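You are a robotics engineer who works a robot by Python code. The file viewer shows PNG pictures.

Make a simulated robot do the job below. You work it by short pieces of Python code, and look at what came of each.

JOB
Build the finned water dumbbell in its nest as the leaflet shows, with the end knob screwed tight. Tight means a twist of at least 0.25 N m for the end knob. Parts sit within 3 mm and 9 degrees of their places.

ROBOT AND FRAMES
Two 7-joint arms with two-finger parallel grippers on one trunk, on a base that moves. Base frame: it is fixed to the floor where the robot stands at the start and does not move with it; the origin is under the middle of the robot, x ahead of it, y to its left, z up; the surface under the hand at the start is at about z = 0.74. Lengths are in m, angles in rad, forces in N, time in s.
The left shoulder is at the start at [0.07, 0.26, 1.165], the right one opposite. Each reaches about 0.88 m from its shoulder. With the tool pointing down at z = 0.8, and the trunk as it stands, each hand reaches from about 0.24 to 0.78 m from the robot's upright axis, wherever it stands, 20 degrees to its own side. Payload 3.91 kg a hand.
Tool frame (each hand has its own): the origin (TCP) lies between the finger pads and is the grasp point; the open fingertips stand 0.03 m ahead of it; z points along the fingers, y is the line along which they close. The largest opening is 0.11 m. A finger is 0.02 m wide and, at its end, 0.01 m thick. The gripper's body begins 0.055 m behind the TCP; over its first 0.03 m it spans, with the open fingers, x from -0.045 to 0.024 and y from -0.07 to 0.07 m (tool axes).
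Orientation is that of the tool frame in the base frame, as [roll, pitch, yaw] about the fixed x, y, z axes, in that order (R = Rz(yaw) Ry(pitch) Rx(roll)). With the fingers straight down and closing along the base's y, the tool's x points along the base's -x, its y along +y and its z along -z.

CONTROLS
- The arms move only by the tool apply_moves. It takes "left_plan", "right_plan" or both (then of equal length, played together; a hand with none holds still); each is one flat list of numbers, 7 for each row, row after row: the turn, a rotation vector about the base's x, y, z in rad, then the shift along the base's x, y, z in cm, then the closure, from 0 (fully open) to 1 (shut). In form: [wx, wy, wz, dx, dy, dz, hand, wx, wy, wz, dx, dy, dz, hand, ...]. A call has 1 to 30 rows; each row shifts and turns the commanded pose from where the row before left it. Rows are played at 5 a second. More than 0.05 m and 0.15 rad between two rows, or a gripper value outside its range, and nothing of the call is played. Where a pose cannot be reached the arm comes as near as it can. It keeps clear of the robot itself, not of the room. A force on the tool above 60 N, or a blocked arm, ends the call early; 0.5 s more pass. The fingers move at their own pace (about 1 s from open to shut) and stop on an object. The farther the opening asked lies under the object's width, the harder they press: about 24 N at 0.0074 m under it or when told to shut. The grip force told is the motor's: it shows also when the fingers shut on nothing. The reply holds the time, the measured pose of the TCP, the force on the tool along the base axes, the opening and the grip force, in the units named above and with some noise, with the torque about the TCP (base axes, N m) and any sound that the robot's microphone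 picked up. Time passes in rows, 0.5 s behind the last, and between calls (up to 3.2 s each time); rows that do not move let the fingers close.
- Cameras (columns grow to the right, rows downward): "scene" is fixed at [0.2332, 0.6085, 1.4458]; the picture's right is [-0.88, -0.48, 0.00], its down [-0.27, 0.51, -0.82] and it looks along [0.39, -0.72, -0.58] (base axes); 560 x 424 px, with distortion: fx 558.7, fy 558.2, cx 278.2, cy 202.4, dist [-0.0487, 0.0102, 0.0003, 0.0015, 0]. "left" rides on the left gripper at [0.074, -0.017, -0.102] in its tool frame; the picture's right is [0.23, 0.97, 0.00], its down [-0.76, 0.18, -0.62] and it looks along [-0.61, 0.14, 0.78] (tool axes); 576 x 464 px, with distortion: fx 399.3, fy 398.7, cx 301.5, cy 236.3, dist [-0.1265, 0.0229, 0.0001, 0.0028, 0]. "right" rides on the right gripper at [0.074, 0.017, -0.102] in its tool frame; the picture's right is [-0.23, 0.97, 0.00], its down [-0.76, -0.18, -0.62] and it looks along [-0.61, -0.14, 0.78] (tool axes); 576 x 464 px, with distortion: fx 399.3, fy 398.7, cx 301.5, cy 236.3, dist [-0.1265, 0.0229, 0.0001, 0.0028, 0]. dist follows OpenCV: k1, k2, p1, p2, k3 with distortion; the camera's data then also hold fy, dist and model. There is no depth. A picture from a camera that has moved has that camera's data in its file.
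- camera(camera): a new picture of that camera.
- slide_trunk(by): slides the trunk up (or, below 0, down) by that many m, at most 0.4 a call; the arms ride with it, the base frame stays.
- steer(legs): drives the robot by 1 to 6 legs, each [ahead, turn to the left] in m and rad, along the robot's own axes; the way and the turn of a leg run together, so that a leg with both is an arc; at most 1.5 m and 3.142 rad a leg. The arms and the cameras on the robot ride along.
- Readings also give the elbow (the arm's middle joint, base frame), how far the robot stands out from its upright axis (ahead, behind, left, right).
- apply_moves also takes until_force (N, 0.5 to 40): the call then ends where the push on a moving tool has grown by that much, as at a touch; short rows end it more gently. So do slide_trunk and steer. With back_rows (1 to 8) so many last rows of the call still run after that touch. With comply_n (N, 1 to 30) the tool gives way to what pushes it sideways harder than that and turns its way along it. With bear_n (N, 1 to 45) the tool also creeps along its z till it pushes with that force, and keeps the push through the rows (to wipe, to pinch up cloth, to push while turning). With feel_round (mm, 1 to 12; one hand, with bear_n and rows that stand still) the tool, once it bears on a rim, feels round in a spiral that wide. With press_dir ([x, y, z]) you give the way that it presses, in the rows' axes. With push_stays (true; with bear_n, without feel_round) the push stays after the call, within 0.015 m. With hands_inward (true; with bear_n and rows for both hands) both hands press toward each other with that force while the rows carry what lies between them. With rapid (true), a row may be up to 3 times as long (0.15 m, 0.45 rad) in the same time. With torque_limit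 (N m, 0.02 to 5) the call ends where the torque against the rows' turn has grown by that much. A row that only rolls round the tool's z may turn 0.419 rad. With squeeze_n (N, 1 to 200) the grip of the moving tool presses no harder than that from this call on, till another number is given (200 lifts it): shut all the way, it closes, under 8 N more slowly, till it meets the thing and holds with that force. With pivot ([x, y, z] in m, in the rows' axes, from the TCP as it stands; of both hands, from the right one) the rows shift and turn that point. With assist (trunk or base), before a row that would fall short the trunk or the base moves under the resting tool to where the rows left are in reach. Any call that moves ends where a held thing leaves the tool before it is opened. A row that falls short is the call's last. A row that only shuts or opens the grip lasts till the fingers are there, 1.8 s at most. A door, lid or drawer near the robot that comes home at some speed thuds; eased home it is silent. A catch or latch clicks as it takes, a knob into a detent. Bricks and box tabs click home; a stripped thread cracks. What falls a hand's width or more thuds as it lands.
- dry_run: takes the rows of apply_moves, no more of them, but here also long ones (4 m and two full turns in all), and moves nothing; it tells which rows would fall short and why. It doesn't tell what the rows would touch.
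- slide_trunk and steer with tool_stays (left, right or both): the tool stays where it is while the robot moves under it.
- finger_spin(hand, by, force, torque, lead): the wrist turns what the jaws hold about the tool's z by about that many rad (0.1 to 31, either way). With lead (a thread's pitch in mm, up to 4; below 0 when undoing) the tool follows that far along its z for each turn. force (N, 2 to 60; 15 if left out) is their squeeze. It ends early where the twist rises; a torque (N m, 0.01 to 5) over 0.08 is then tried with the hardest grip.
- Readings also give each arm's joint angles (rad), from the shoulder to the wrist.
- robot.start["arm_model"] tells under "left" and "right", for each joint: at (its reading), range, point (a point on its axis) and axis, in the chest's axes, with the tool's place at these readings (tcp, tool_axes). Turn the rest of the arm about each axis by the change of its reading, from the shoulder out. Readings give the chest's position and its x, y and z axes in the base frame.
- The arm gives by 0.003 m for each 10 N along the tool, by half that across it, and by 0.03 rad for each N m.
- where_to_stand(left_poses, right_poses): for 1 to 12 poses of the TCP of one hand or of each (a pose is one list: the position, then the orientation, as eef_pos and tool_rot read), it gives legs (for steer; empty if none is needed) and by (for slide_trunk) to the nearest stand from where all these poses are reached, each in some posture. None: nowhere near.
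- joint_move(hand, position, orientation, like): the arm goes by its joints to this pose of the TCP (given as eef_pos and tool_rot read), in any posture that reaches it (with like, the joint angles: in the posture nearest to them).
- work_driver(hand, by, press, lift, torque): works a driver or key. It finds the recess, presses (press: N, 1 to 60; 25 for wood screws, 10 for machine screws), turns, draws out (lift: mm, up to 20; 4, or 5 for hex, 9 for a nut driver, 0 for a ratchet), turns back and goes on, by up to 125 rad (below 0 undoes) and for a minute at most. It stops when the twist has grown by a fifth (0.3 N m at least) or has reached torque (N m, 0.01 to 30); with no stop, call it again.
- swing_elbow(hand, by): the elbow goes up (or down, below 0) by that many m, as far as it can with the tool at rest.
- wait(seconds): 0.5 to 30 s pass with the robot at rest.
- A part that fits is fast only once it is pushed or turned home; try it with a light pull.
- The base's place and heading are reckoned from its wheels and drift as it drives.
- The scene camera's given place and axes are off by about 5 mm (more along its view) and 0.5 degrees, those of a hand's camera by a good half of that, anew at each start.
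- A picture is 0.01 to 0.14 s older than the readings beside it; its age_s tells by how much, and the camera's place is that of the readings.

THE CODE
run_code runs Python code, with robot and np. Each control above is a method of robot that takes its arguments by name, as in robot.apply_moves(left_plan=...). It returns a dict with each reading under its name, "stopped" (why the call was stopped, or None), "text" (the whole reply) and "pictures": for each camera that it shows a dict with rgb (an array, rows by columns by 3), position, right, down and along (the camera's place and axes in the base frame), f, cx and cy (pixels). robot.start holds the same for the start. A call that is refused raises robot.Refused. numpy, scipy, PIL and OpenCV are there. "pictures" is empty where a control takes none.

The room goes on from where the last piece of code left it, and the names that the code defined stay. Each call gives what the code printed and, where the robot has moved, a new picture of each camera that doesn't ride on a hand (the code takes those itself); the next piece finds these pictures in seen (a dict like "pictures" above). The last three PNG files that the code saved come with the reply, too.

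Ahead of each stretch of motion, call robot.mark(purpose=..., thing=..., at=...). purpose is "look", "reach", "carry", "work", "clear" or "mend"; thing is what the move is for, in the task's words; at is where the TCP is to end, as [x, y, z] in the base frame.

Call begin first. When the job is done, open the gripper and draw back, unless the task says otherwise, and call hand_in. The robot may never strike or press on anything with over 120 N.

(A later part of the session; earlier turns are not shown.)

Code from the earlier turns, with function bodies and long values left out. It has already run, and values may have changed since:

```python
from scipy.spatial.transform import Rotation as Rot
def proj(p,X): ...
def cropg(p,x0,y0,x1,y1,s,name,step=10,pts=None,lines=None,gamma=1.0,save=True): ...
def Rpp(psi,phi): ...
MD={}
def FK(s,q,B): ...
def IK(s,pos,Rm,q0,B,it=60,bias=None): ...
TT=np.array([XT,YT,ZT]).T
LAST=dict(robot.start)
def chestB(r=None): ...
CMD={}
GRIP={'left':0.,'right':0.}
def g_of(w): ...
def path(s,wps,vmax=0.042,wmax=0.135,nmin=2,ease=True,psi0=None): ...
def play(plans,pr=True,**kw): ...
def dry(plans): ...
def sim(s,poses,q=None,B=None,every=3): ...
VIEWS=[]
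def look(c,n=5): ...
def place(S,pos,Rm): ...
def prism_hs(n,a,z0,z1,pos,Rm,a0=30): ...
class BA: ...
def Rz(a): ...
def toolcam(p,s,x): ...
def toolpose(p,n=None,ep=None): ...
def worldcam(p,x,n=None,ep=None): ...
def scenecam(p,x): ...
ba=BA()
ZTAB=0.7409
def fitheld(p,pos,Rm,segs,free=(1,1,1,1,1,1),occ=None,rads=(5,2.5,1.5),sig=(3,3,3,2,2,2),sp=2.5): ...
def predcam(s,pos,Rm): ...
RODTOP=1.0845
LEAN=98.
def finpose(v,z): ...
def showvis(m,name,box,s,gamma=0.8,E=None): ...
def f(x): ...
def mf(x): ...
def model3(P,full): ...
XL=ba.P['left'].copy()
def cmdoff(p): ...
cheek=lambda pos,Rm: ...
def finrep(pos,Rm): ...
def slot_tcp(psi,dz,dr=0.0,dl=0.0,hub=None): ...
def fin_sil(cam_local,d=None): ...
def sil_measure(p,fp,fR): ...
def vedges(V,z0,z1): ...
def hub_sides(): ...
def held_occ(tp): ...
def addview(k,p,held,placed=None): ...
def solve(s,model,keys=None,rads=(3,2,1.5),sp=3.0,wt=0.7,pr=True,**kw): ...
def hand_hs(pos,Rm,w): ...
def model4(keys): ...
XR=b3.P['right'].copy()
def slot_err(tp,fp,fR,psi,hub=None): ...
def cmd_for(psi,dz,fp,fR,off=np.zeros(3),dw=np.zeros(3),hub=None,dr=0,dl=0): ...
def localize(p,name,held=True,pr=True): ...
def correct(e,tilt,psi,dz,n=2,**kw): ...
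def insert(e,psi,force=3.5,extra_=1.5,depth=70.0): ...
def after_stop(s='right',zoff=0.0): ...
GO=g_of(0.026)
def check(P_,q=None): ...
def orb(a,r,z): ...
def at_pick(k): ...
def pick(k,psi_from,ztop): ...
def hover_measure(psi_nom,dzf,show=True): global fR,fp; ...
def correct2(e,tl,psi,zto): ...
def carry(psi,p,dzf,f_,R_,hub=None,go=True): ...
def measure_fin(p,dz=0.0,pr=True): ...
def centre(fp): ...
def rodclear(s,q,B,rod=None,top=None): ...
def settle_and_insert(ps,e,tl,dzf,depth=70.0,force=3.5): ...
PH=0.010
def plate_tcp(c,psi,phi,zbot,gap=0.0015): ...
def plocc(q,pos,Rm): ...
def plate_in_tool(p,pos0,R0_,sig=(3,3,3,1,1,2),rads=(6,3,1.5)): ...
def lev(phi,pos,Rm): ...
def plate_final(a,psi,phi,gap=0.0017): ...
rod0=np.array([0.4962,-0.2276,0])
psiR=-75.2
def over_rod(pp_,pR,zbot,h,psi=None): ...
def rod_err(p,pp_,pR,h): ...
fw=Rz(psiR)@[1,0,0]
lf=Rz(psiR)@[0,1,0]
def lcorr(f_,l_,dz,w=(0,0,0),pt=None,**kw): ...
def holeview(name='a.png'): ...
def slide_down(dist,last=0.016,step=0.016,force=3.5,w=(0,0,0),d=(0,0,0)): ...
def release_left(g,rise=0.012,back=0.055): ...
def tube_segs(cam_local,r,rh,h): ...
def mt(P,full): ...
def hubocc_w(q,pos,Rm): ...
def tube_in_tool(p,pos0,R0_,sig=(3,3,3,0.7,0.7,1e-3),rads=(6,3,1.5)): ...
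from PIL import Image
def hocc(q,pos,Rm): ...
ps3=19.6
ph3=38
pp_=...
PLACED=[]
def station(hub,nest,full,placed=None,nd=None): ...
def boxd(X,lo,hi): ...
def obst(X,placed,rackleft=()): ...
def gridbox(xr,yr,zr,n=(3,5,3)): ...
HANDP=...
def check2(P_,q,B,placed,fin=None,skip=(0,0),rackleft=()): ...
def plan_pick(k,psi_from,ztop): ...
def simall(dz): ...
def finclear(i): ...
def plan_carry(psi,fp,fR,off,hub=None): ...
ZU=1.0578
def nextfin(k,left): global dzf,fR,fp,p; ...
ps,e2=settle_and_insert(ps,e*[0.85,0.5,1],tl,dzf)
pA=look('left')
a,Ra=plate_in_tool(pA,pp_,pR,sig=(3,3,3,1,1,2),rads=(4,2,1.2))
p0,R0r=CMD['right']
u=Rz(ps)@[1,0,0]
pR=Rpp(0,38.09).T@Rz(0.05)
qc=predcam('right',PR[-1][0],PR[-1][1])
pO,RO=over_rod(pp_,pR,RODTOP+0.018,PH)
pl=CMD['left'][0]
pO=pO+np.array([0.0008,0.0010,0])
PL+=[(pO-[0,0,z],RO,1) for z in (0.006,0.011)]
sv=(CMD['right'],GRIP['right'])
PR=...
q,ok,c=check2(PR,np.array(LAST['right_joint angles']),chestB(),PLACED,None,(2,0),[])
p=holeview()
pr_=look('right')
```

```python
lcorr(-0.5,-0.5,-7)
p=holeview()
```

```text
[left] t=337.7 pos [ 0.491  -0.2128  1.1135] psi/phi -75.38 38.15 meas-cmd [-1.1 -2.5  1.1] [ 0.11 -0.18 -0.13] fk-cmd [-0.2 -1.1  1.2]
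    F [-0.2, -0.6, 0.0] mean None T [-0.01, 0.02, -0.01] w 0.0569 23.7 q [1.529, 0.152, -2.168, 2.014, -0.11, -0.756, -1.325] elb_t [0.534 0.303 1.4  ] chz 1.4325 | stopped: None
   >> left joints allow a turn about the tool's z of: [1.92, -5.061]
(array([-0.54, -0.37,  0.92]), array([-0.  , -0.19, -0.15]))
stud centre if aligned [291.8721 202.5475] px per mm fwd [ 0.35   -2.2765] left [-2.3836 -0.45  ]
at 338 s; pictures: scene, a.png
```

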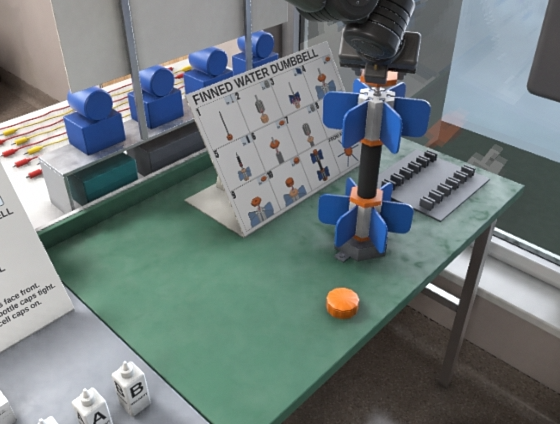

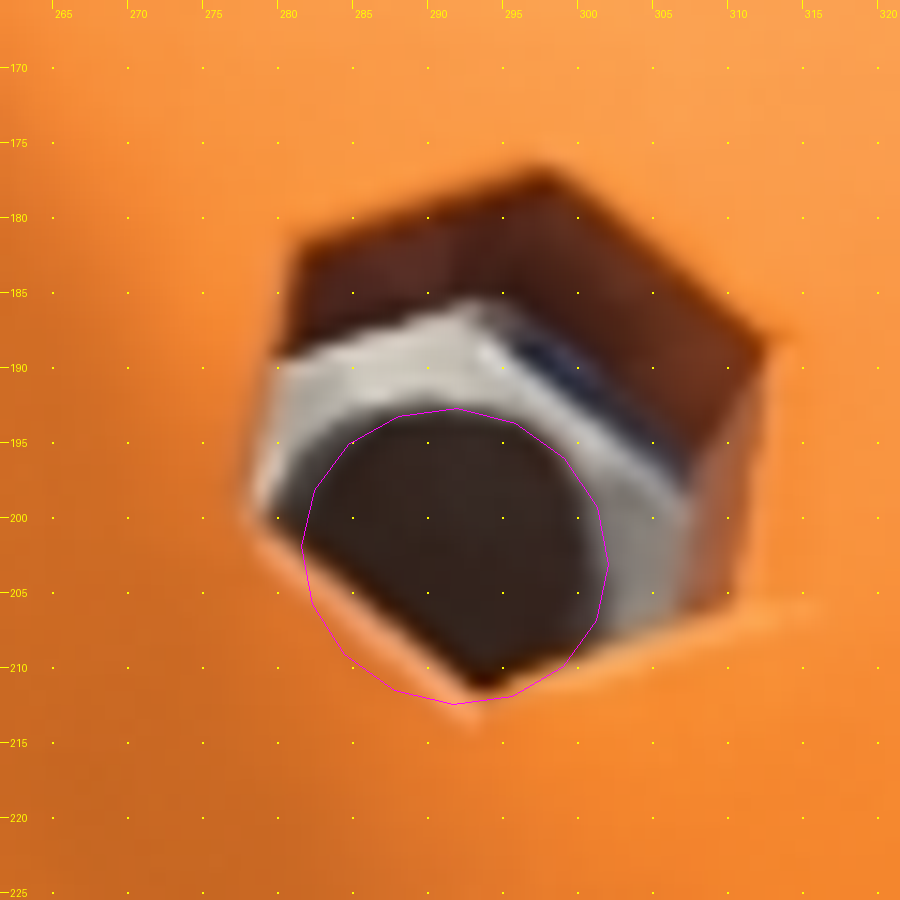

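```python
p,Rm=CMD['left']; p=p+0.0002*lf
r=play({'left':[(p-[0,0,z/1000],Rm,1) for z in (2,5,10,15,19,21.5,24,26,28,29.5)]},until_force=3.5)
pA=look('left'); e_=rod_err(pA,pp_,pR,PH); print(e_, RODTOP+e_[0][2]/1000)
cropg(pA,180,90,400,310,4.5,'a.png',step=20)
pr_=look('right'); cropg(pr_,280,190,390,290,8,'b.png',step=20)
```

```text
[left] t=340.4 pos [ 0.4925 -0.2124  1.0875] psi/phi -75.38 38.15 meas-cmd [ 0.2 -2.2  4.6] [ 0.11 -0.18 -0.13] fk-cmd [-0.5 -1.2  4.9]
    F [0.4, 0.2, 0.3] mean None T [0.02, 0.0, -0.01] w 0.0569 23.8 q [1.463, 0.155, -2.19, 1.967, -0.044, -0.747, -1.414] elb_t [0.524 0.303 1.374] chz 1.4325 | stopped: stopped in row 10 (left hand): the force on the tool changed by as much as was asked; the commanded pose now lies on the row's line, as far along as the tool got
   >> left joints allow a turn about the tool's z of: [1.745, -5.236]
   >> stopped in row 10 (left hand): the force on the tool changed by as much as was asked; the commanded pose now lies on the row's line, as far along as the tool got
(array([  0.45,   0.03, -24.83]), array([ 0.08, -0.15, -0.19])) 1.0596700000000001
at 340 s; pictures: scene, a.png, b.png
```

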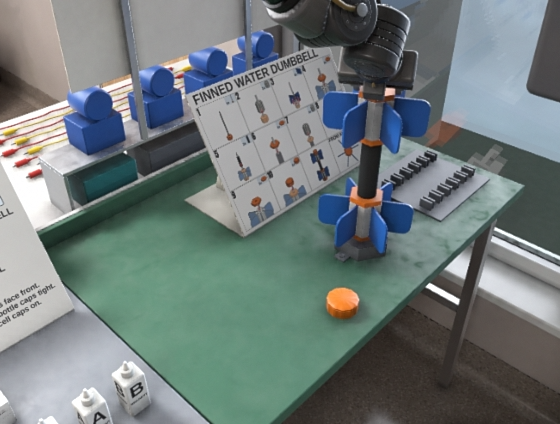

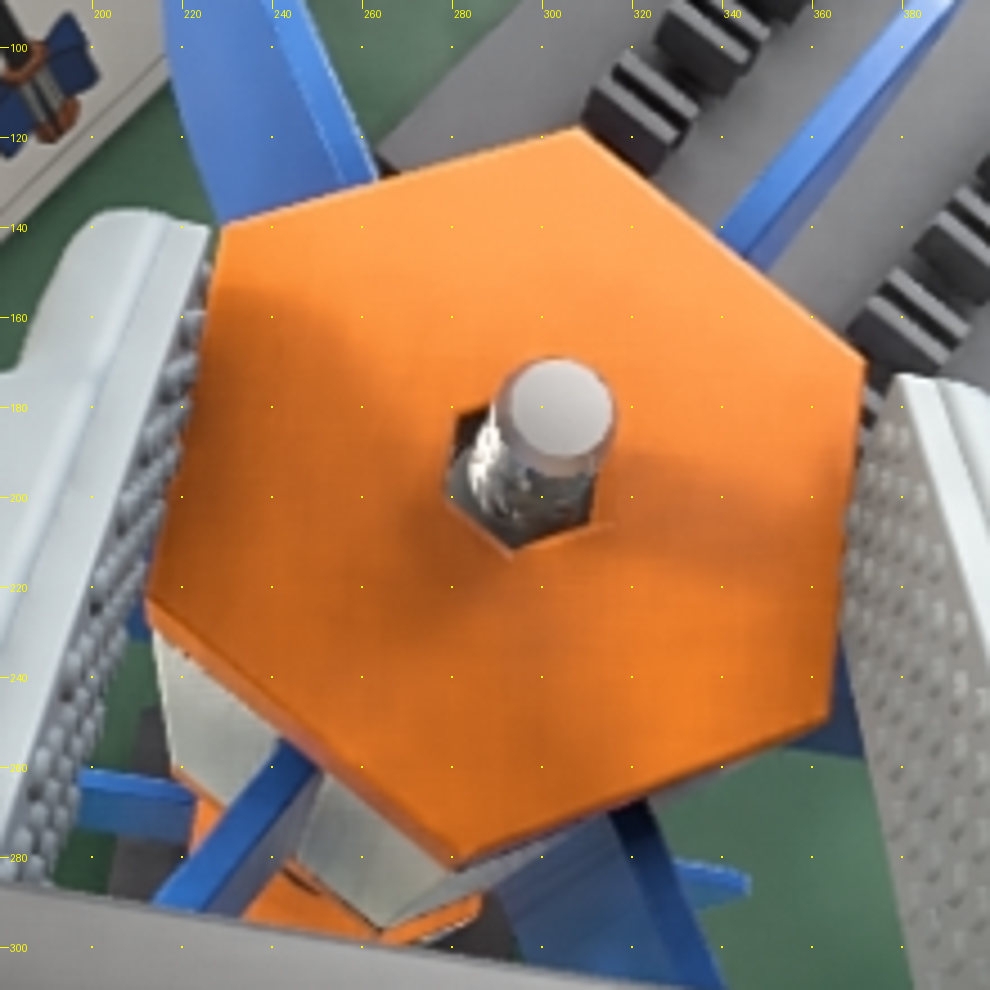

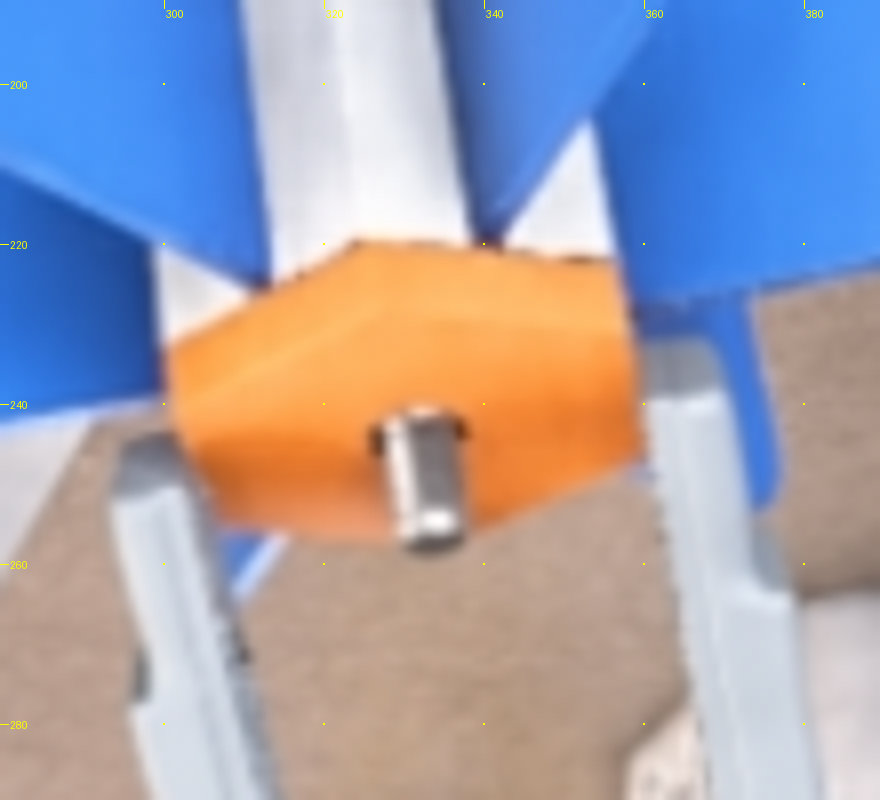

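```python
after_stop('left'); pPl=pA
ps_=look('scene'); qs=scenecam(ps_,ba.P['scene'])
kc=np.array([0.4596,-0.0478,0.763])
ims=[cropg(qs,318,277,368,327,9,'x.png',step=10,save=False)]
cand=[]
for v in VIEWS[::-1][:140]:
    if v['cam']=='scene': continue
    q=worldcam(v,XL if v['cam']=='left' else XR); d=kc-q['position']
    if d@q['along']/np.linalg.norm(d)<0.8: continue
    uv=proj(q,kc)
    if 40<uv[0]<536 and 40<uv[1]<260:
        px=v['rgb'][int(uv[1]),int(uv[0])]
        if px[0]>px[2]+60: cand.append((np.linalg.norm(d),q,uv))
print([(round(c[0],3),c[1]['cam'],np.round(c[2])) for c in cand])
cand.sort(key=lambda c:c[0])
for d,q,uv in cand[:5]:
    h=int(0.042*400/d); u,v=uv.astype(int); ims.append(cropg(q,u-h,v-h,u+h,v+h,450/(2*h),'x.png',step=20,save=False))
W_=Image.new('RGB',(1350,900))
for i,im in enumerate(ims): W_.paste(im,(450*(i%3),450*(i//3)))
W_.save('a.png')
```

```text
[(np.float64(0.455), 'right', array([137., 105.])), (np.float64(0.515), 'right', array([154.,  76.])), (np.float64(0.515), 'right', array([153.,  74.])), (np.float64(0.527), 'right', array([156.,  72.])), (np.float64(0.506), 'right', array([259., 203.])), (np.float64(0.564), 'right', array([261., 168.])), (np.float64(0.57), 'right', array([261., 164.])), (np.float64(0.302), 'right', array([ 53., 256.])), (np.float64(0.348), 'right', array([ 88., 187.])), (np.float64(0.348), 'right', array([ 89., 187.])), (np.float64(0.353), 'right', array([ 90., 189.])), (np.float64(0.648), 'right', array([ 46., 186.])), (np.float64(0.647), 'right', array([ 44., 187.])), (np.float64(0.392), 'left', array([310., 239.]))]
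at 340 s; pictures: a.png
```

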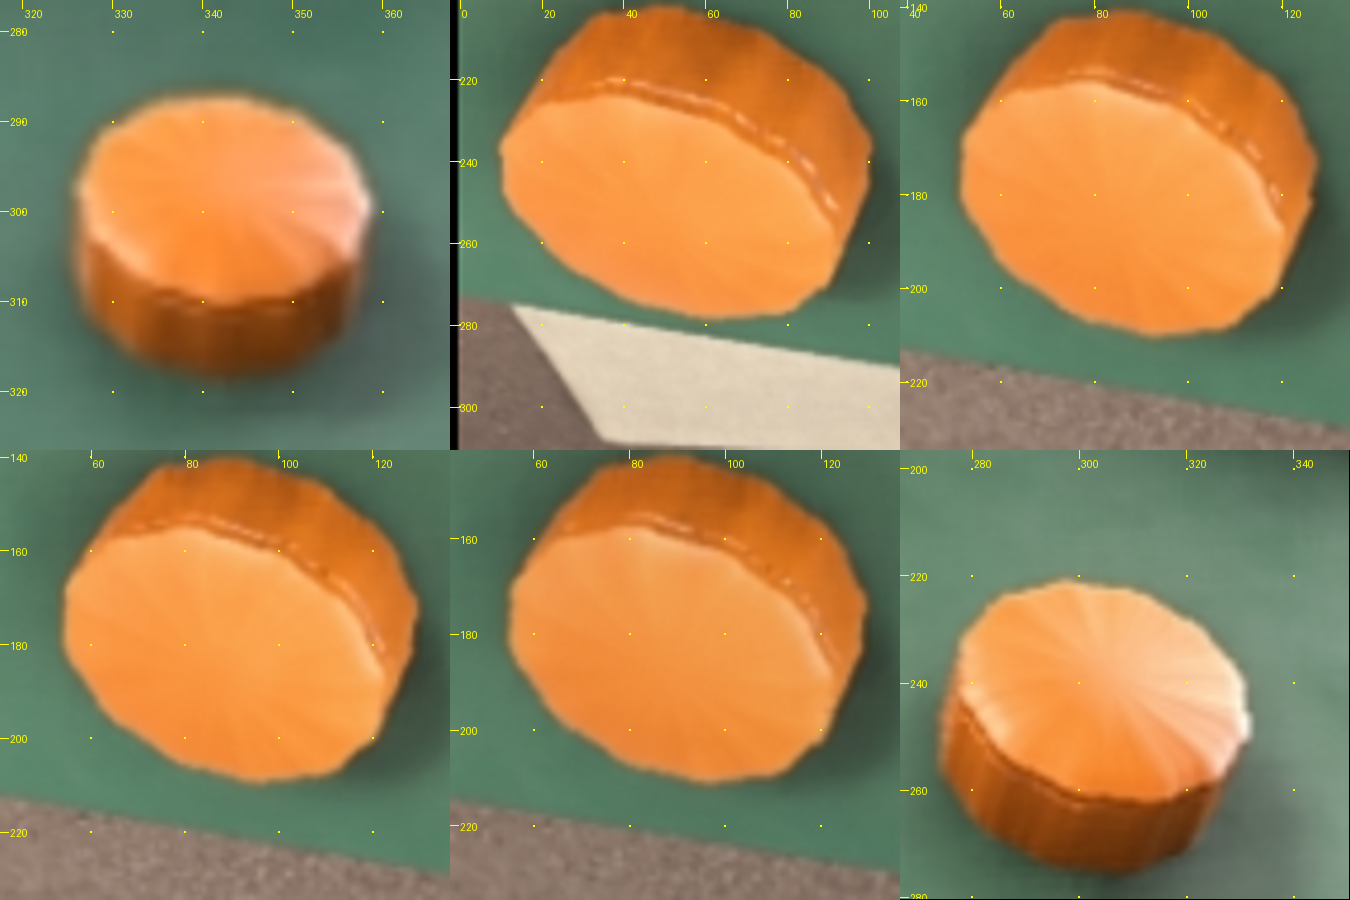

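```python
KV=[qs]+[c[1] for c in cand if c[0]<0.36][:2]+[c[1] for c in cand if 0.45<c[0]<0.57][:4]
def circ(r,z=0,n=36):
    a=np.linspace(0,2*np.pi,n+1); V=np.c_[r*np.cos(a),r*np.sin(a),np.full(n+1,z)]; return np.stack([V[:-1],V[1:]],1)
b=BA(); b.add('k',[459.6,-47.8,763.0],[3,3,4]); b.add('d',[27,27.5,22],[3,3,4])
for i in range(len(KV)): b.add('o%d'%i,[0,0],[1,1])
def m(P,full):
    out=[]; rt,rb,h=P['d']/1000
    for i,q in enumerate(KV):
        pos=(P['k']+np.r_[P['o%d'%i],0])/1000
        S=np.r_[circ(rt),circ(rb,-h)]+pos
        out.append((q,S,[prism_hs(36,min(rt,rb)-0.0002,-h-0.01,0,pos,np.eye(3))] if full else None))
    return out
b.solve(m,rads=(4,3,2),sp=2); print(b.P)
ims=[]
for (q,S,occ),E in zip(b.M,b.Es):
    uv=proj(q,b.P['k']/1000-[0,0,0.01]); d=np.linalg.norm(b.P['k']/1000-q['position']); h=int(0.042*q['f']/d); u,v=uv.astype(int)
    ims.append(cropg(q,u-h,v-h,u+h,v+h,450/(2*h),'x.png',step=0,save=False,lines=[[proj(q,a),proj(q,c)] for a,c in S],pts=E[:,2:]))
W_=Image.new('RGB',(1350,900))
for i,im in enumerate(ims[:6]): W_.paste(im,(450*(i%3),450*(i//3)))
W_.save('a.png')
```

```text
views: [(0, 0), (103, 0.34), (86, 0.35), (56, 0.26), (11, 0.21), (53, 0.23), (52, 0.19)]
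{'k': array([461.5864, -46.6254, 762.0286]), 'd': array([27.4015, 27.0469, 20.6463]), 'o0': array([0., 0.]), 'o1': array([ 0.0635, -0.1611]), 'o2': array([-0.1589,  0.0293]), 'o3': array([0.4849, 0.3761]), 'o4': array([ 0.4889, -0.4463]), 'o5': array([-0.4559,  0.3279]), 'o6': array([-0.2018,  0.0045])}
at 340 s; pictures: a.png
```

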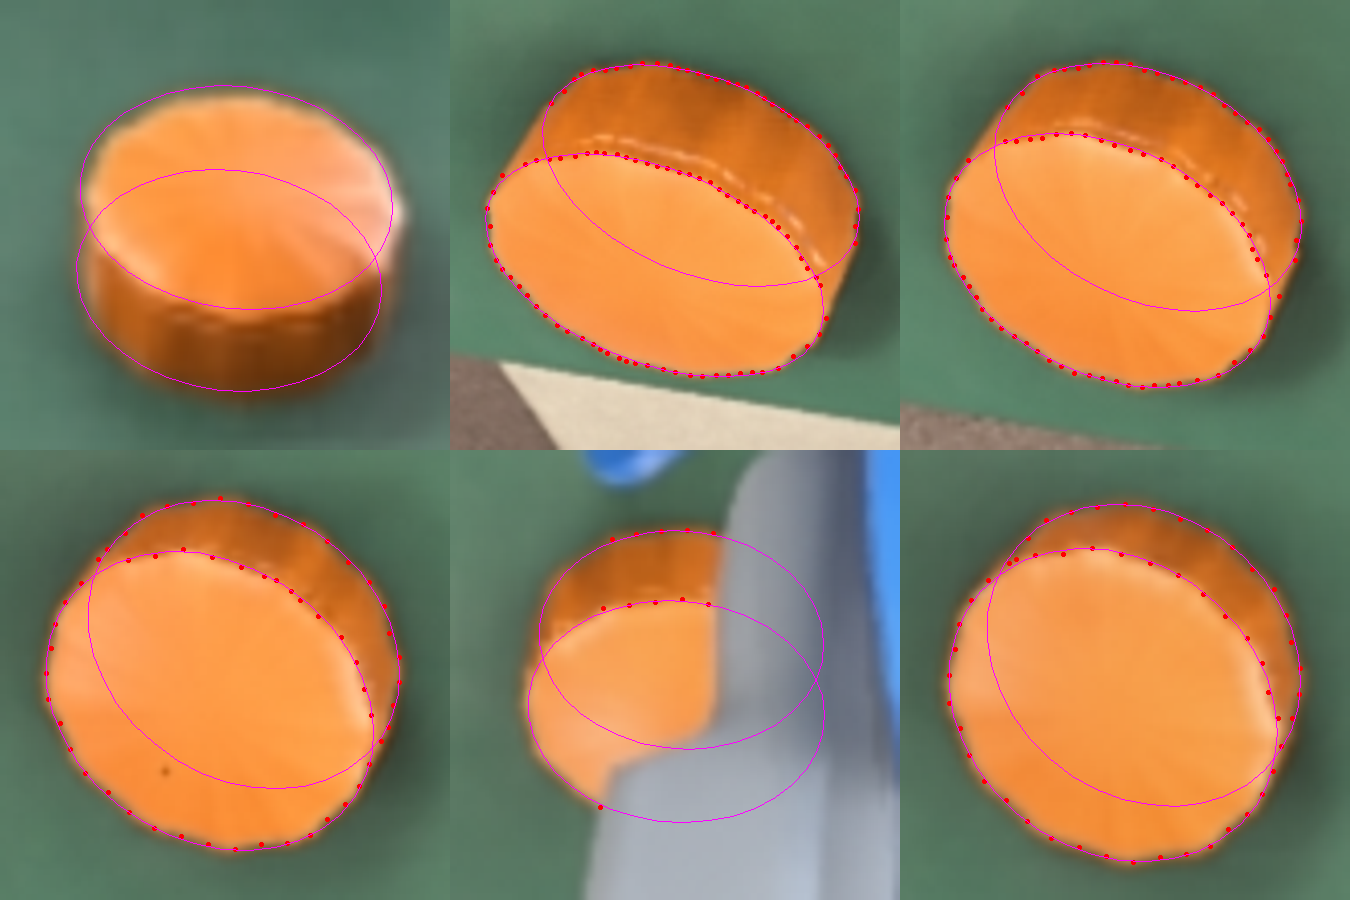

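```python
KC=np.array([0.4616,-0.0466,ZTAB]); KH=0.021; KR=0.0273
HANDL=HANDP*[1,-1,1]
def check3(P_,q,w=0.08,knob=False,skip=0,pr=False):
    B=chestB(); lo,hi=MD['left'][4].T; ok_=True; mg=9; c=np.full(4,9.0); dq=0
    FG=np.r_[gridbox((-0.01,0.01),(w/2,w/2+0.015),(-0.055,0.03),(2,2,6)),gridbox((-0.01,0.01),(-w/2-0.015,-w/2),(-0.055,0.03),(2,2,6))]
    KP=np.r_[circ(0.028,0.034,12)[:,0],circ(0.028,0.012,12)[:,0],[[0,0,0.034]]]
    for i,(p,Rm,g) in enumerate(P_):
        q0=q; q,ok=IK('left',p,Rm,q,B); ok_&=ok; mg=min(mg,np.minimum(q-lo,hi-q).min()); dq=max(dq,np.abs(q-q0).max())
        t,R_,pts,axs=FK('left',q,B)
        segs=[(pts[3],pts[4],0.045),(pts[4]-0.03*axs[4],pts[4]+0.03*axs[4],0.043),(pts[5]-0.028*axs[5],pts[5]+0.028*axs[5],0.038),(pts[6],t-0.1*R_[:,2],0.035)]
        ci=[min(obst(a+np.linspace(0,1,12)[:,None]*(b-a),PLACED).min()-r for a,b,r in segs),obst(p+HANDL@Rm.T,PLACED).min(),obst(p+FG@Rm.T,PLACED).min() if i>=skip else 9,obst(p+KP@Rm.T,PLACED).min() if knob else 9]
        c=np.minimum(c,ci)
        if pr: print(i,ok,np.round(p@TT,3),np.round(q,2),np.round(ci,3),np.round(pts[3]@TT,2))
    print(len(P_),'rows ok',ok_,'clear arm/body/fingers/knob',np.round(c,3),'margin %.2f dq %.2f'%(mg,dq),np.round(q,2)); return q,ok_,c
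def plan_knob(psK):
    p0=CMD['left'][0]; gK=KC+[0,0,0.0335]; sv=GRIP['left']; GRIP['left']=g_of(0.076); GK=g_of(0.08)
    d=(gK-p0)*[1,1,0]; at=lambda f,z: np.r_[(p0+f*d)[:2],z]
    P_=path('left',[(p0+[0,0,0.016]-0.004*fw,psiR,ph3,GK),(at(0.35,p0[2]+0.03),psiR+0.1*(psK-psiR),46,GK),(at(0.9,p0[2]+0.005),psiR+0.5*(psK-psiR),66,GK),(at(1.02,0.97),psiR+0.93*(psK-psiR),86,GK),(gK+[0,0,0.06],psK,90,GK)],vmax=0.04)
    GRIP['left']=sv; return P_,gK
def plan_knob_up(psK,psT,gK,pT):
    sv=CMD['left']; CMD['left']=(gK,Rpp(psK,90)); d=(pT-gK)*[1,1,0]; at=lambda f,z: np.r_[(gK+f*d)[:2],z]
    P_=path('left',[(gK+[0,0,0.06],psK,90,1),(at(0.08,1.07),psK+0.4*(psT-psK),90,1),(at(0.35,pT[2]-0.003),psK+0.7*(psT-psK),90,1),(at(0.75,pT[2]+0.003),psK+0.95*(psT-psK),90,1),(pT,psT,90,1)],vmax=0.04)
    CMD['left']=sv; return P_
for psK in (-30,-15,0,15):
    P_,gK=plan_knob(psK); print(psK)
    q,ok,c=check3(P_+[(gK,Rpp(psK,90),0.3)],np.array(LAST['left_joint angles']),skip=1,pr=psK==-15)
    pT=rod0+[0,0,RODTOP+0.0335+0.018]
    P2=plan_knob_up(psK,psK,gK,pT); q,ok,c=check3(P2,q,w=0.055,knob=True,pr=psK==-15)
```

```text
-30
16 rows ok True clear arm/body/fingers/knob [0.043 0.031 0.03  9.   ] margin 0.00 dq 0.31 [ 1.09 -0.14 -2.57  1.22 -0.58 -0.19 -0.32]
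15 rows ok True clear arm/body/fingers/knob [0.041 0.029 0.025 0.018] margin 0.02 dq 0.15 [ 1.86 -0.35 -2.13  1.45 -0.94  0.34  0.01]
-15
0 True [ 0.527 -0.071  1.105] [ 1.5   0.17 -2.18  2.02 -0.08 -0.76 -1.37] [0.085 0.049 9.    9.   ] [0.53 0.31 1.39]
1 True [ 0.512 -0.038  1.116] [ 1.59  0.18 -2.17  2.14 -0.29 -0.83 -1.11] [0.109 0.08  0.031 9.   ] [0.53 0.31 1.42]
2 True [ 0.498 -0.009  1.117] [ 1.67  0.13 -2.19  2.22 -0.51 -0.86 -0.77] [0.126 0.104 0.03  9.   ] [0.53 0.29 1.45]
3 True [0.486 0.016 1.113] [ 1.74  0.06 -2.23  2.28 -0.68 -0.86 -0.44] [0.137 0.116 0.031 9.   ] [0.53 0.27 1.48]
4 True [0.476 0.037 1.107] [ 1.79 -0.02 -2.27  2.31 -0.79 -0.82 -0.17] [0.144 0.119 0.038 9.   ] [0.53 0.24 1.49]
5 True [0.468 0.053 1.099] [ 1.81 -0.07 -2.3   2.32 -0.85 -0.76  0.03] [0.147 0.114 0.044 9.   ] [0.52 0.22 1.5 ]
6 True [0.464 0.061 1.089] [ 1.81 -0.1  -2.31  2.29 -0.87 -0.66  0.15] [0.143 0.104 0.049 9.   ] [0.52 0.21 1.5 ]
7 True [0.462 0.067 1.073] [ 1.79 -0.11 -2.33  2.24 -0.87 -0.57  0.23] [0.133 0.087 0.054 9.   ] [0.52 0.21 1.49]
8 True [0.46  0.071 1.051] [ 1.74 -0.11 -2.34  2.17 -0.87 -0.49  0.27] [0.12  0.065 0.059 9.   ] [0.53 0.21 1.47]
9 True [0.458 0.075 1.023] [ 1.67 -0.1  -2.36  2.08 -0.85 -0.42  0.29] [0.104 0.045 0.063 9.   ] [0.53 0.21 1.45]
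10 True [0.457 0.077 0.986] [ 1.59 -0.08 -2.39  1.97 -0.81 -0.36  0.27] [0.087 0.042 0.067 9.   ] [0.53 0.22 1.42]
11 True [0.457 0.077 0.947] [ 1.5  -0.08 -2.42  1.85 -0.78 -0.33  0.22] [0.081 0.043 0.067 9.   ] [0.53 0.22 1.38]
12 True [0.457 0.077 0.909] [ 1.41 -0.08 -2.45  1.73 -0.73 -0.3   0.17] [0.066 0.042 0.071 9.   ] [0.52 0.22 1.35]
13 True [0.457 0.076 0.871] [ 1.32 -0.09 -2.48  1.6  -0.69 -0.28  0.11] [0.056 0.045 0.066 9.   ] [0.51 0.22 1.32]
14 True [0.458 0.075 0.846] [ 1.26 -0.1  -2.5   1.51 -0.66 -0.26  0.06] [0.048 0.058 0.065 9.   ] [0.5  0.22 1.3 ]
15 True [0.458 0.074 0.834] [ 1.24 -0.1  -2.51  1.47 -0.65 -0.25  0.05] [0.044 0.057 0.065 9.   ] [0.5  0.21 1.29]
16 True [0.458 0.074 0.774] [ 1.09 -0.14 -2.56  1.22 -0.58 -0.19 -0.06] [0.043 0.039 0.065 9.   ] [0.47 0.2  1.24]
17 rows ok True clear arm/body/fingers/knob [0.043 0.039 0.03  9.   ] margin 0.00 dq 0.34 [ 1.09 -0.14 -2.56  1.22 -0.58 -0.19 -0.06]
0 True [0.458 0.074 0.793] [ 1.14 -0.13 -2.55  1.3  -0.6  -0.21 -0.03] [0.041 0.039 0.076 0.082] [0.48 0.21 1.25]
1 True [0.458 0.074 0.83 ] [ 1.23 -0.1  -2.51  1.45 -0.65 -0.25  0.04] [0.043 0.054 0.076 0.082] [0.5  0.21 1.28]
2 True [0.458 0.074 0.867] [ 1.31 -0.09 -2.47  1.58 -0.69 -0.27  0.1 ] [0.054 0.044 0.076 0.082] [0.51 0.22 1.31]
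3 True [0.458 0.073 0.905] [ 1.39 -0.08 -2.43  1.69 -0.74 -0.27  0.16] [0.06  0.038 0.08  0.084] [0.52 0.22 1.34]
4 True [0.459 0.072 0.942] [ 1.48 -0.07 -2.39  1.79 -0.78 -0.26  0.22] [0.072 0.037 0.074 0.099] [0.53 0.22 1.37]
5 True [0.46  0.07  0.979] [ 1.56 -0.06 -2.35  1.88 -0.82 -0.23  0.28] [0.072 0.035 0.073 0.08 ] [0.53 0.23 1.41]
6 True [0.461 0.067 1.016] [ 1.64 -0.05 -2.3   1.95 -0.85 -0.19  0.34] [0.082 0.035 0.07  0.075] [0.53 0.23 1.44]
7 True [0.463 0.063 1.053] [ 1.72 -0.05 -2.25  2.01 -0.88 -0.13  0.39] [0.101 0.058 0.066 0.071] [0.53 0.23 1.47]
8 True [0.467 0.056 1.089] [ 1.8  -0.04 -2.2   2.04 -0.9  -0.06  0.42] [0.124 0.089 0.058 0.062] [0.52 0.23 1.5 ]
9 True [0.476 0.036 1.119] [ 1.87 -0.07 -2.14  2.01 -0.92  0.04  0.43] [0.141 0.104 0.05  0.051] [0.52 0.22 1.53]
10 True [0.491 0.007 1.135] [ 1.89 -0.12 -2.11  1.91 -0.93  0.12  0.41] [0.147 0.107 0.05  0.047] [0.51 0.2  1.54]
11 True [ 0.507 -0.026  1.138] [ 1.89 -0.19 -2.1   1.77 -0.93  0.2   0.37] [0.132 0.109 0.035 0.043] [0.51 0.17 1.53]
12 True [ 0.523 -0.06   1.139] [ 1.88 -0.27 -2.1   1.62 -0.94  0.27  0.32] [0.122 0.11  0.024 0.02 ] [0.5  0.15 1.53]
13 True [ 0.533 -0.081  1.137] [ 1.87 -0.32 -2.12  1.51 -0.94  0.32  0.28] [0.118 0.108 0.026 0.019] [0.49 0.13 1.52]
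14 True [ 0.538 -0.091  1.136] [ 1.86 -0.35 -2.12  1.45 -0.94  0.34  0.27] [0.117 0.107 0.032 0.018] [0.49 0.12 1.52]
15 rows ok True clear arm/body/fingers/knob [0.041 0.035 0.024 0.018] margin 0.02 dq 0.15 [ 1.86 -0.35 -2.12  1.45 -0.94  0.34  0.27]
0
18 rows ok True clear arm/body/fingers/knob [0.043 0.032 0.029 9.   ] margin 0.02 dq 0.37 [ 1.09 -0.13 -2.55  1.22 -0.59 -0.2   0.19]
15 rows ok True clear arm/body/fingers/knob [0.041 0.03  0.024 0.018] margin 0.04 dq 0.16 [ 1.85 -0.34 -2.11  1.45 -0.96  0.34  0.52]
15
20 rows ok True clear arm/body/fingers/knob [0.044 0.025 0.028 9.   ] margin 0.04 dq 0.38 [ 1.08 -0.12 -2.53  1.22 -0.6  -0.2   0.44]
15 rows ok True clear arm/body/fingers/knob [0.042 0.02  0.025 0.018] margin 0.06 dq 0.16 [ 1.84 -0.34 -2.09  1.45 -0.99  0.33  0.77]
at 340 s; pictures: none, as the robot has not moved
```

```python
psK=-15.
P_,gK=plan_knob(psK); pT=rod0+[0,0,RODTOP+0.0335+0.018]
P2=plan_knob_up(psK,psK,gK,pT)
dry({'left':P_+[(gK,Rpp(psK,90),0.3)]})
dry({'left':P_[::2]+[(gK,Rpp(psK,90),0.3)]+P2+[(pT-[0,0,z],Rpp(psK,90),1) for z in (0.02,0.036)]})
# null-space room at the two key poses
def nullscan(s,pos,Rm,q0):
    B=chestB(); lo,hi=MD[s][4].T; out=[]
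    for j3 in np.arange(-2.55,-1.2,0.15):
        from scipy.optimize import least_squares
        def f(x):
            q=np.r_[x[:2],j3,x[2:]]; t,Rt,_,_=FK(s,q,B); return np.r_[(t-pos)*5,Rot.from_matrix(Rt@Rm.T).as_rotvec()]
        r=least_squares(f,np.r_[q0[:2],q0[3:]]); q=np.r_[r.x[:2],j3,r.x[2:]]
        print(np.round(q,2),'res %.4f'%r.cost,'margin %.2f'%np.minimum(q-lo,hi-q).min(),np.round(FK(s,q,B)[2][3]@TT,2))
nullscan('left',gK,Rpp(psK,90),np.array([1.09,-0.14,-2.56,1.22,-0.58,-0.19,-0.06])); print()
nullscan('left',pT-[0,0,0.03],Rpp(psK,90),np.array([1.86,-0.35,-2.12,1.45,-0.94,0.34,0.27]))
```

```text
17 rows: every row is in reach
26 rows: every row is in reach
[ 1.09 -0.13 -2.55  1.22 -0.59 -0.2  -0.07] res 0.0000 margin 0.02 [0.47 0.2  1.24]
[ 1.04 -0.07 -2.4   1.2  -0.68 -0.26 -0.18] res 0.0000 margin 0.17 [0.47 0.22 1.22]
[ 0.99 -0.01 -2.25  1.19 -0.76 -0.32 -0.3 ] res 0.0000 margin 0.32 [0.46 0.24 1.21]
[ 0.93  0.03 -2.1   1.17 -0.83 -0.4  -0.41] res 0.0000 margin 0.43 [0.45 0.26 1.19]
[ 0.86  0.07 -1.95  1.15 -0.89 -0.48 -0.52] res 0.0000 margin 0.47 [0.43 0.27 1.18]
[ 0.8   0.1  -1.8   1.14 -0.94 -0.56 -0.62] res 0.0000 margin 0.50 [0.42 0.28 1.16]
[ 0.73  0.12 -1.65  1.13 -0.98 -0.65 -0.73] res 0.0000 margin 0.49 [0.4  0.29 1.15]
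[ 0.66  0.13 -1.5   1.12 -1.   -0.75 -0.84] res 0.0000 margin 0.46 [0.39 0.29 1.13]
[ 0.59  0.14 -1.35  1.11 -1.01 -0.84 -0.96] res 0.0000 margin 0.45 [0.37 0.29 1.12]

[ 2.02 -0.54 -2.55  1.5  -0.36  0.45  0.56] res 0.0000 margin -0.14 [0.45 0.06 1.55]
[ 1.94 -0.46 -2.4   1.47 -0.59  0.41  0.44] res 0.0000 margin -0.06 [0.47 0.08 1.53]
[ 1.85 -0.4  -2.25  1.44 -0.81  0.35  0.32] res 0.0000 margin 0.00 [0.49 0.1  1.51]
[ 1.76 -0.34 -2.1   1.4  -1.01  0.27  0.21] res 0.0000 margin 0.06 [0.5  0.12 1.48]
[ 1.66 -0.31 -1.95  1.36 -1.19  0.17  0.11] res 0.0000 margin 0.09 [0.51 0.13 1.45]
[ 1.56 -0.28 -1.8   1.31 -1.35  0.05  0.03] res 0.0000 margin 0.12 [0.51 0.14 1.42]
[ 1.47 -0.27 -1.65  1.26 -1.49 -0.08 -0.03] res 0.0000 margin -0.03 [0.51 0.14 1.39]
[ 1.38 -0.28 -1.5   1.21 -1.62 -0.22 -0.08] res 0.0000 margin -0.16 [0.5  0.14 1.37]
[ 1.3  -0.29 -1.35  1.16 -1.74 -0.36 -0.12] res 0.0000 margin -0.28 [0.5  0.13 1.34]
at 340 s; pictures: scene
```

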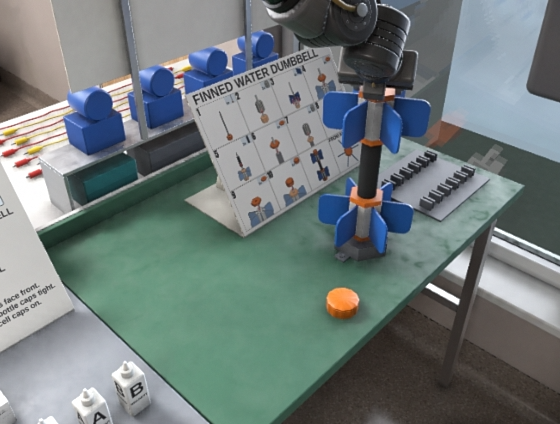

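```python
THING='plate'
release_left(g_of(0.076))
P_,gK=plan_knob(psK)
robot.mark(purpose='reach',thing='end knob',at=[float(v) for v in gK])
r=play({'left':P_})
pA=look('left'); qA=worldcam(pA,XL)
S=np.r_[circ(KR,KH),circ(KR,0)]+KC
cropg(qA,0,0,576,464,1.7,'a.png',step=50,lines=[[proj(qA,a),proj(qA,b)] for a,b in S])
pr_=look('right'); cropg(pr_,280,190,390,290,8,'b.png',step=20)
```

```text
[left] t=344.9 pos [ 0.462  -0.0484  0.8342] psi/phi -15.24 89.94 meas-cmd [ 0.4 -1.8 -0.2] [ 0.01 -0.06 -0.24] fk-cmd [-0.6 -0.6  0.6]
    F [0.7, 1.2, -0.7] mean None T [-0.03, -0.02, 0.02] w 0.0798 0.0 q [1.093, 0.042, -2.171, 1.429, -0.897, -0.393, -0.173] elb_t [0.482 0.26  1.242] chz 1.4324 | stopped: None
   >> left joints allow a turn about the tool's z of: [2.967, -6.283]
at 345 s; pictures: scene, a.png, b.png
```

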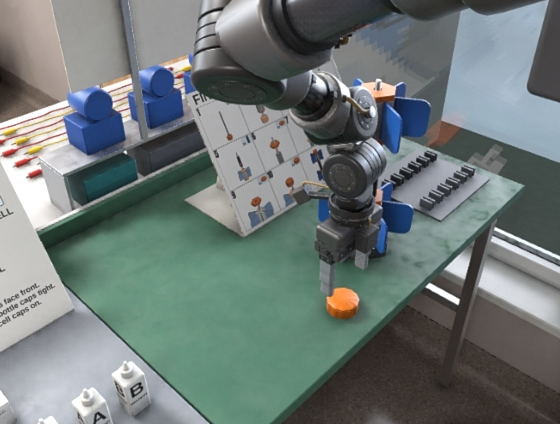

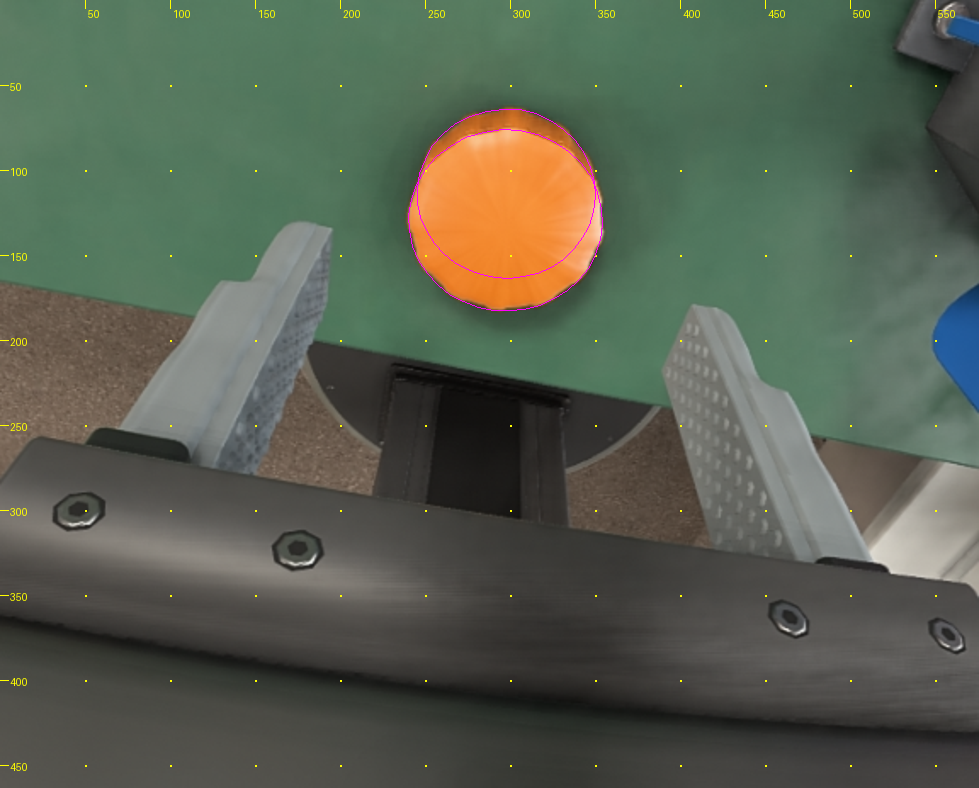

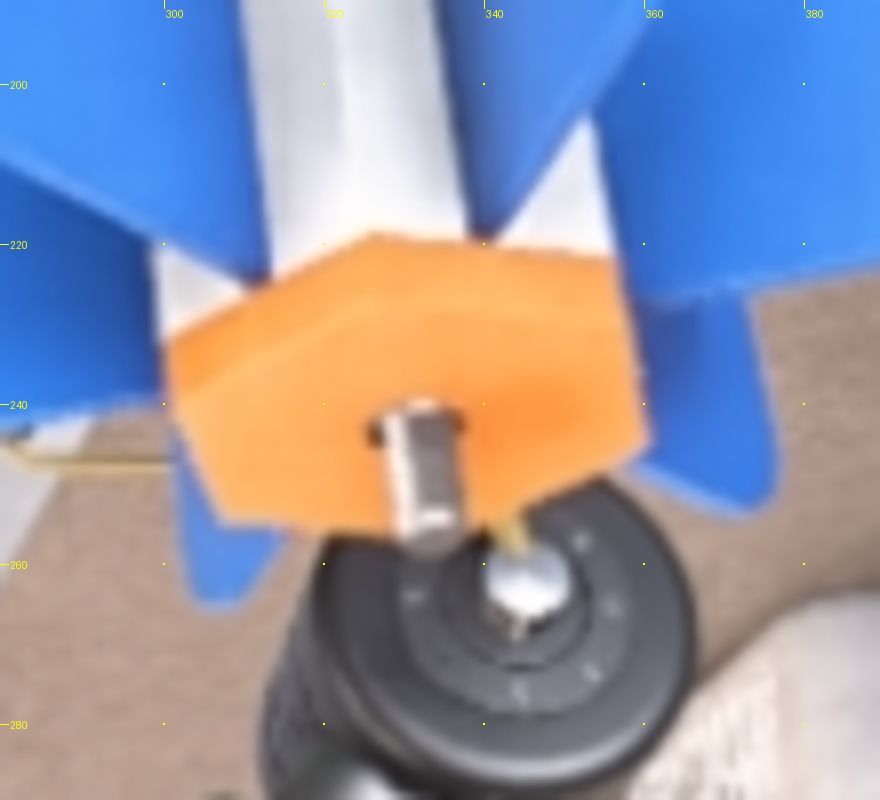

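```python
def knobfit(q,pos,Rm=np.eye(3),occ2=None,sig=(3,3,0.5),rads=(5,3,2),dsig=(0.3,0.3,0.3),d0=(27.3,27.1,21)):
    """pos: centre of the top; Rm's z is up"""
    b=BA(); b.add('k',np.zeros(3),sig); b.add('d',d0,dsig)
    def m(P,full):
        rt,rb,h=P['d']/1000; X=pos+Rm@P['k']/1000
        return [(q,place(np.r_[circ(rt),circ(rb,-h)],X,Rm),([prism_hs(36,min(rt,rb)-0.0002,-h-0.0,0,X,Rm)]+(occ2 or [])) if full else None)]
    b.solve(m,rads=rads,sp=1.5); knobfit.b=b; return pos+Rm@b.P['k']/1000,b.P['d']
kt,kd=knobfit(qA,KC+[0,0,KH]); print(kt,kd,cmdoff(pA)[0])
from scipy.ndimage import map_coordinates
def profile(q,c,z):
    an=np.arange(0,360,2.); rs=np.arange(24,31,0.05); out=[]
    for a in an:
        X=np.r_[c[:2],z]+np.outer(rs/1000,[np.cos(np.radians(a)),np.sin(np.radians(a)),0]); uv=np.array([proj(q,x) for x in X])
        v=map_coordinates(q['rgb'][...,0],[uv[:,1],uv[:,0]],order=3); g=np.gradient(v); out.append(rs[np.argmin(g)])
    return an,np.array(out)
an,rr=profile(qA,kt,kt[2])
for n in range(6,26): 
    z=np.mean((rr-rr.mean())*np.exp(1j*n*np.radians(an)))*2
    if abs(z)>0.06: print(n,round(abs(z),3),round(np.degrees(np.angle(z))/n,1))
print(np.round(rr,1))
cropg(qA,230,55,365,190,7,'a.png',step=0,pts=knobfit.b.Es[0][:,2:])
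```

```text
views: [(260, 0.56)]
[ 0.4615 -0.0466  0.7618] [27.1274 27.0961 20.9512] [-0.      0.0013 -0.0005]
6 0.254 27.9
7 0.189 -13.9
8 0.301 -10.0
9 0.338 -6.6
10 0.226 -5.3
11 0.065 0.3
12 0.379 -7.0
17 0.113 5.4
18 0.155 4.5
19 0.118 2.0
21 0.079 -3.9
22 0.121 -6.2
23 0.155 -6.3
24 0.144 -7.3
25 0.064 6.4
[27.4 27.1 26.9 26.9 27.  27.  27.  27.3 27.6 27.7 27.7 31.  30.9 30.8 30.6 30.4 30.3 30.5 30.5 30.3 29.9 29.6 29.2 28.8 28.4 27.9 27.8 27.5 27.3
 27.2 27.  27.  27.  27.  27.  27.  27.1 27.2 27.3 27.4 27.4 27.4 27.4 27.4 27.4 27.1 26.7 26.6 26.7 26.5 26.6 26.6 26.8 27.2 27.3 27.4 27.3 27.3
 27.3 27.3 26.9 26.6 26.5 26.5 26.5 26.5 26.4 26.7 27.  27.2 27.3 27.3 27.3 27.2 27.3 26.9 26.5 26.5 26.4 26.4 26.4 26.4 26.5 26.9 27.2 27.1 27.
 27.1 26.9 26.5 26.3 26.3 26.4 26.5 26.4 26.3 26.4 26.5 26.9 27.3 27.2 27.4 27.3 27.3 27.3 27.2 26.8 26.7 26.6 26.7 26.6 26.7 26.7 27.  27.4 27.5
 27.5 27.6 27.5 27.5 27.4 27.1 26.8 26.9 26.9 27.  26.8 26.9 27.2 27.5 27.6 27.6 27.7 27.6 27.2 27.  26.9 26.9 27.  26.8 26.9 27.2 27.7 27.8 27.8
 27.9 27.8 27.8 28.1 27.9 27.7 28.7 29.  29.3 29.6 29.8 27.1 29.9 27.6 27.9 30.3 30.6 30.8 27.6 27.2 27.  27.  27.1 26.9 27.  27.1 27.1 27.2 27.7
 27.9 27.8 27.9 27.9 27.9 27.8]
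at 345 s; pictures: a.png
```

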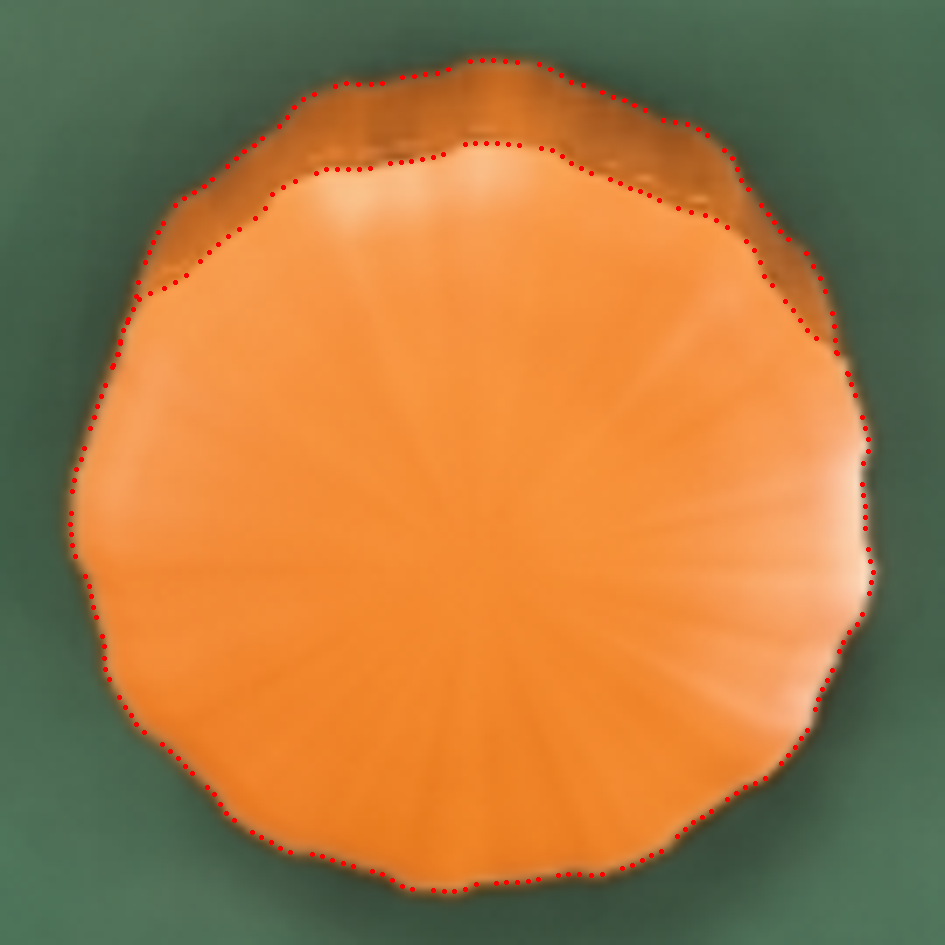

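```python
psK=-22.; KC=np.r_[kt[:2],ZTAB]; gK=KC+[0,0,0.0335]+np.array([0,0.001,0])
r=play({'left':path('left',[(gK+[0,0,0.005],psK,90,g_of(0.072))],vmax=0.024)})
RK=Rpp(0,90).T
def knob_in_tool(p,a0):
    return knobfit(toolcam(p,'left',XL),a0,RK,occ2=hand_hs(np.zeros(3),np.eye(3),p['w']),sig=(3,3,1.5),dsig=(0.03,0.03,0.1),d0=(27.15,27.1,21))[0]
pA=look('left'); t,Rt=toolpose(pA); ak=knob_in_tool(pA,Rt.T@(kt-t)); print('by readings',Rt.T@(kt-t),'knob top in tool',ak, lev(90,ak,RK))
showvis(knobfit.b.M[0],'a.png',(170,70,430,330),3.8,E=knobfit.b.Es[0])
```

```text
[left] t=346.1 pos [ 0.4607 -0.0467  0.7818] psi/phi -22.29 90.00 meas-cmd [-0.8 -1.1  2.4] [-0.14  0.06 -0.29] fk-cmd [-1.4 -2.2  2.4]
    F [0.6, 0.2, 0.0] mean None T [-0.03, -0.02, 0.0] w 0.0727 0.2 q [0.979, 0.01, -2.19, 1.216, -0.799, -0.361, -0.443] elb_t [0.458 0.247 1.207] chz 1.4323 | stopped: None
   >> left joints allow a turn about the tool's z of: [2.793, -6.109]
views: [(320, 0.56)]
by readings [ 0.0007 -0.001   0.02  ] knob top in tool [-0.0005 -0.0009  0.0205] (array([ -0.45,   0.94, -20.46]), array([0., 0., 0.]))
at 346 s; pictures: scene, a.png
```

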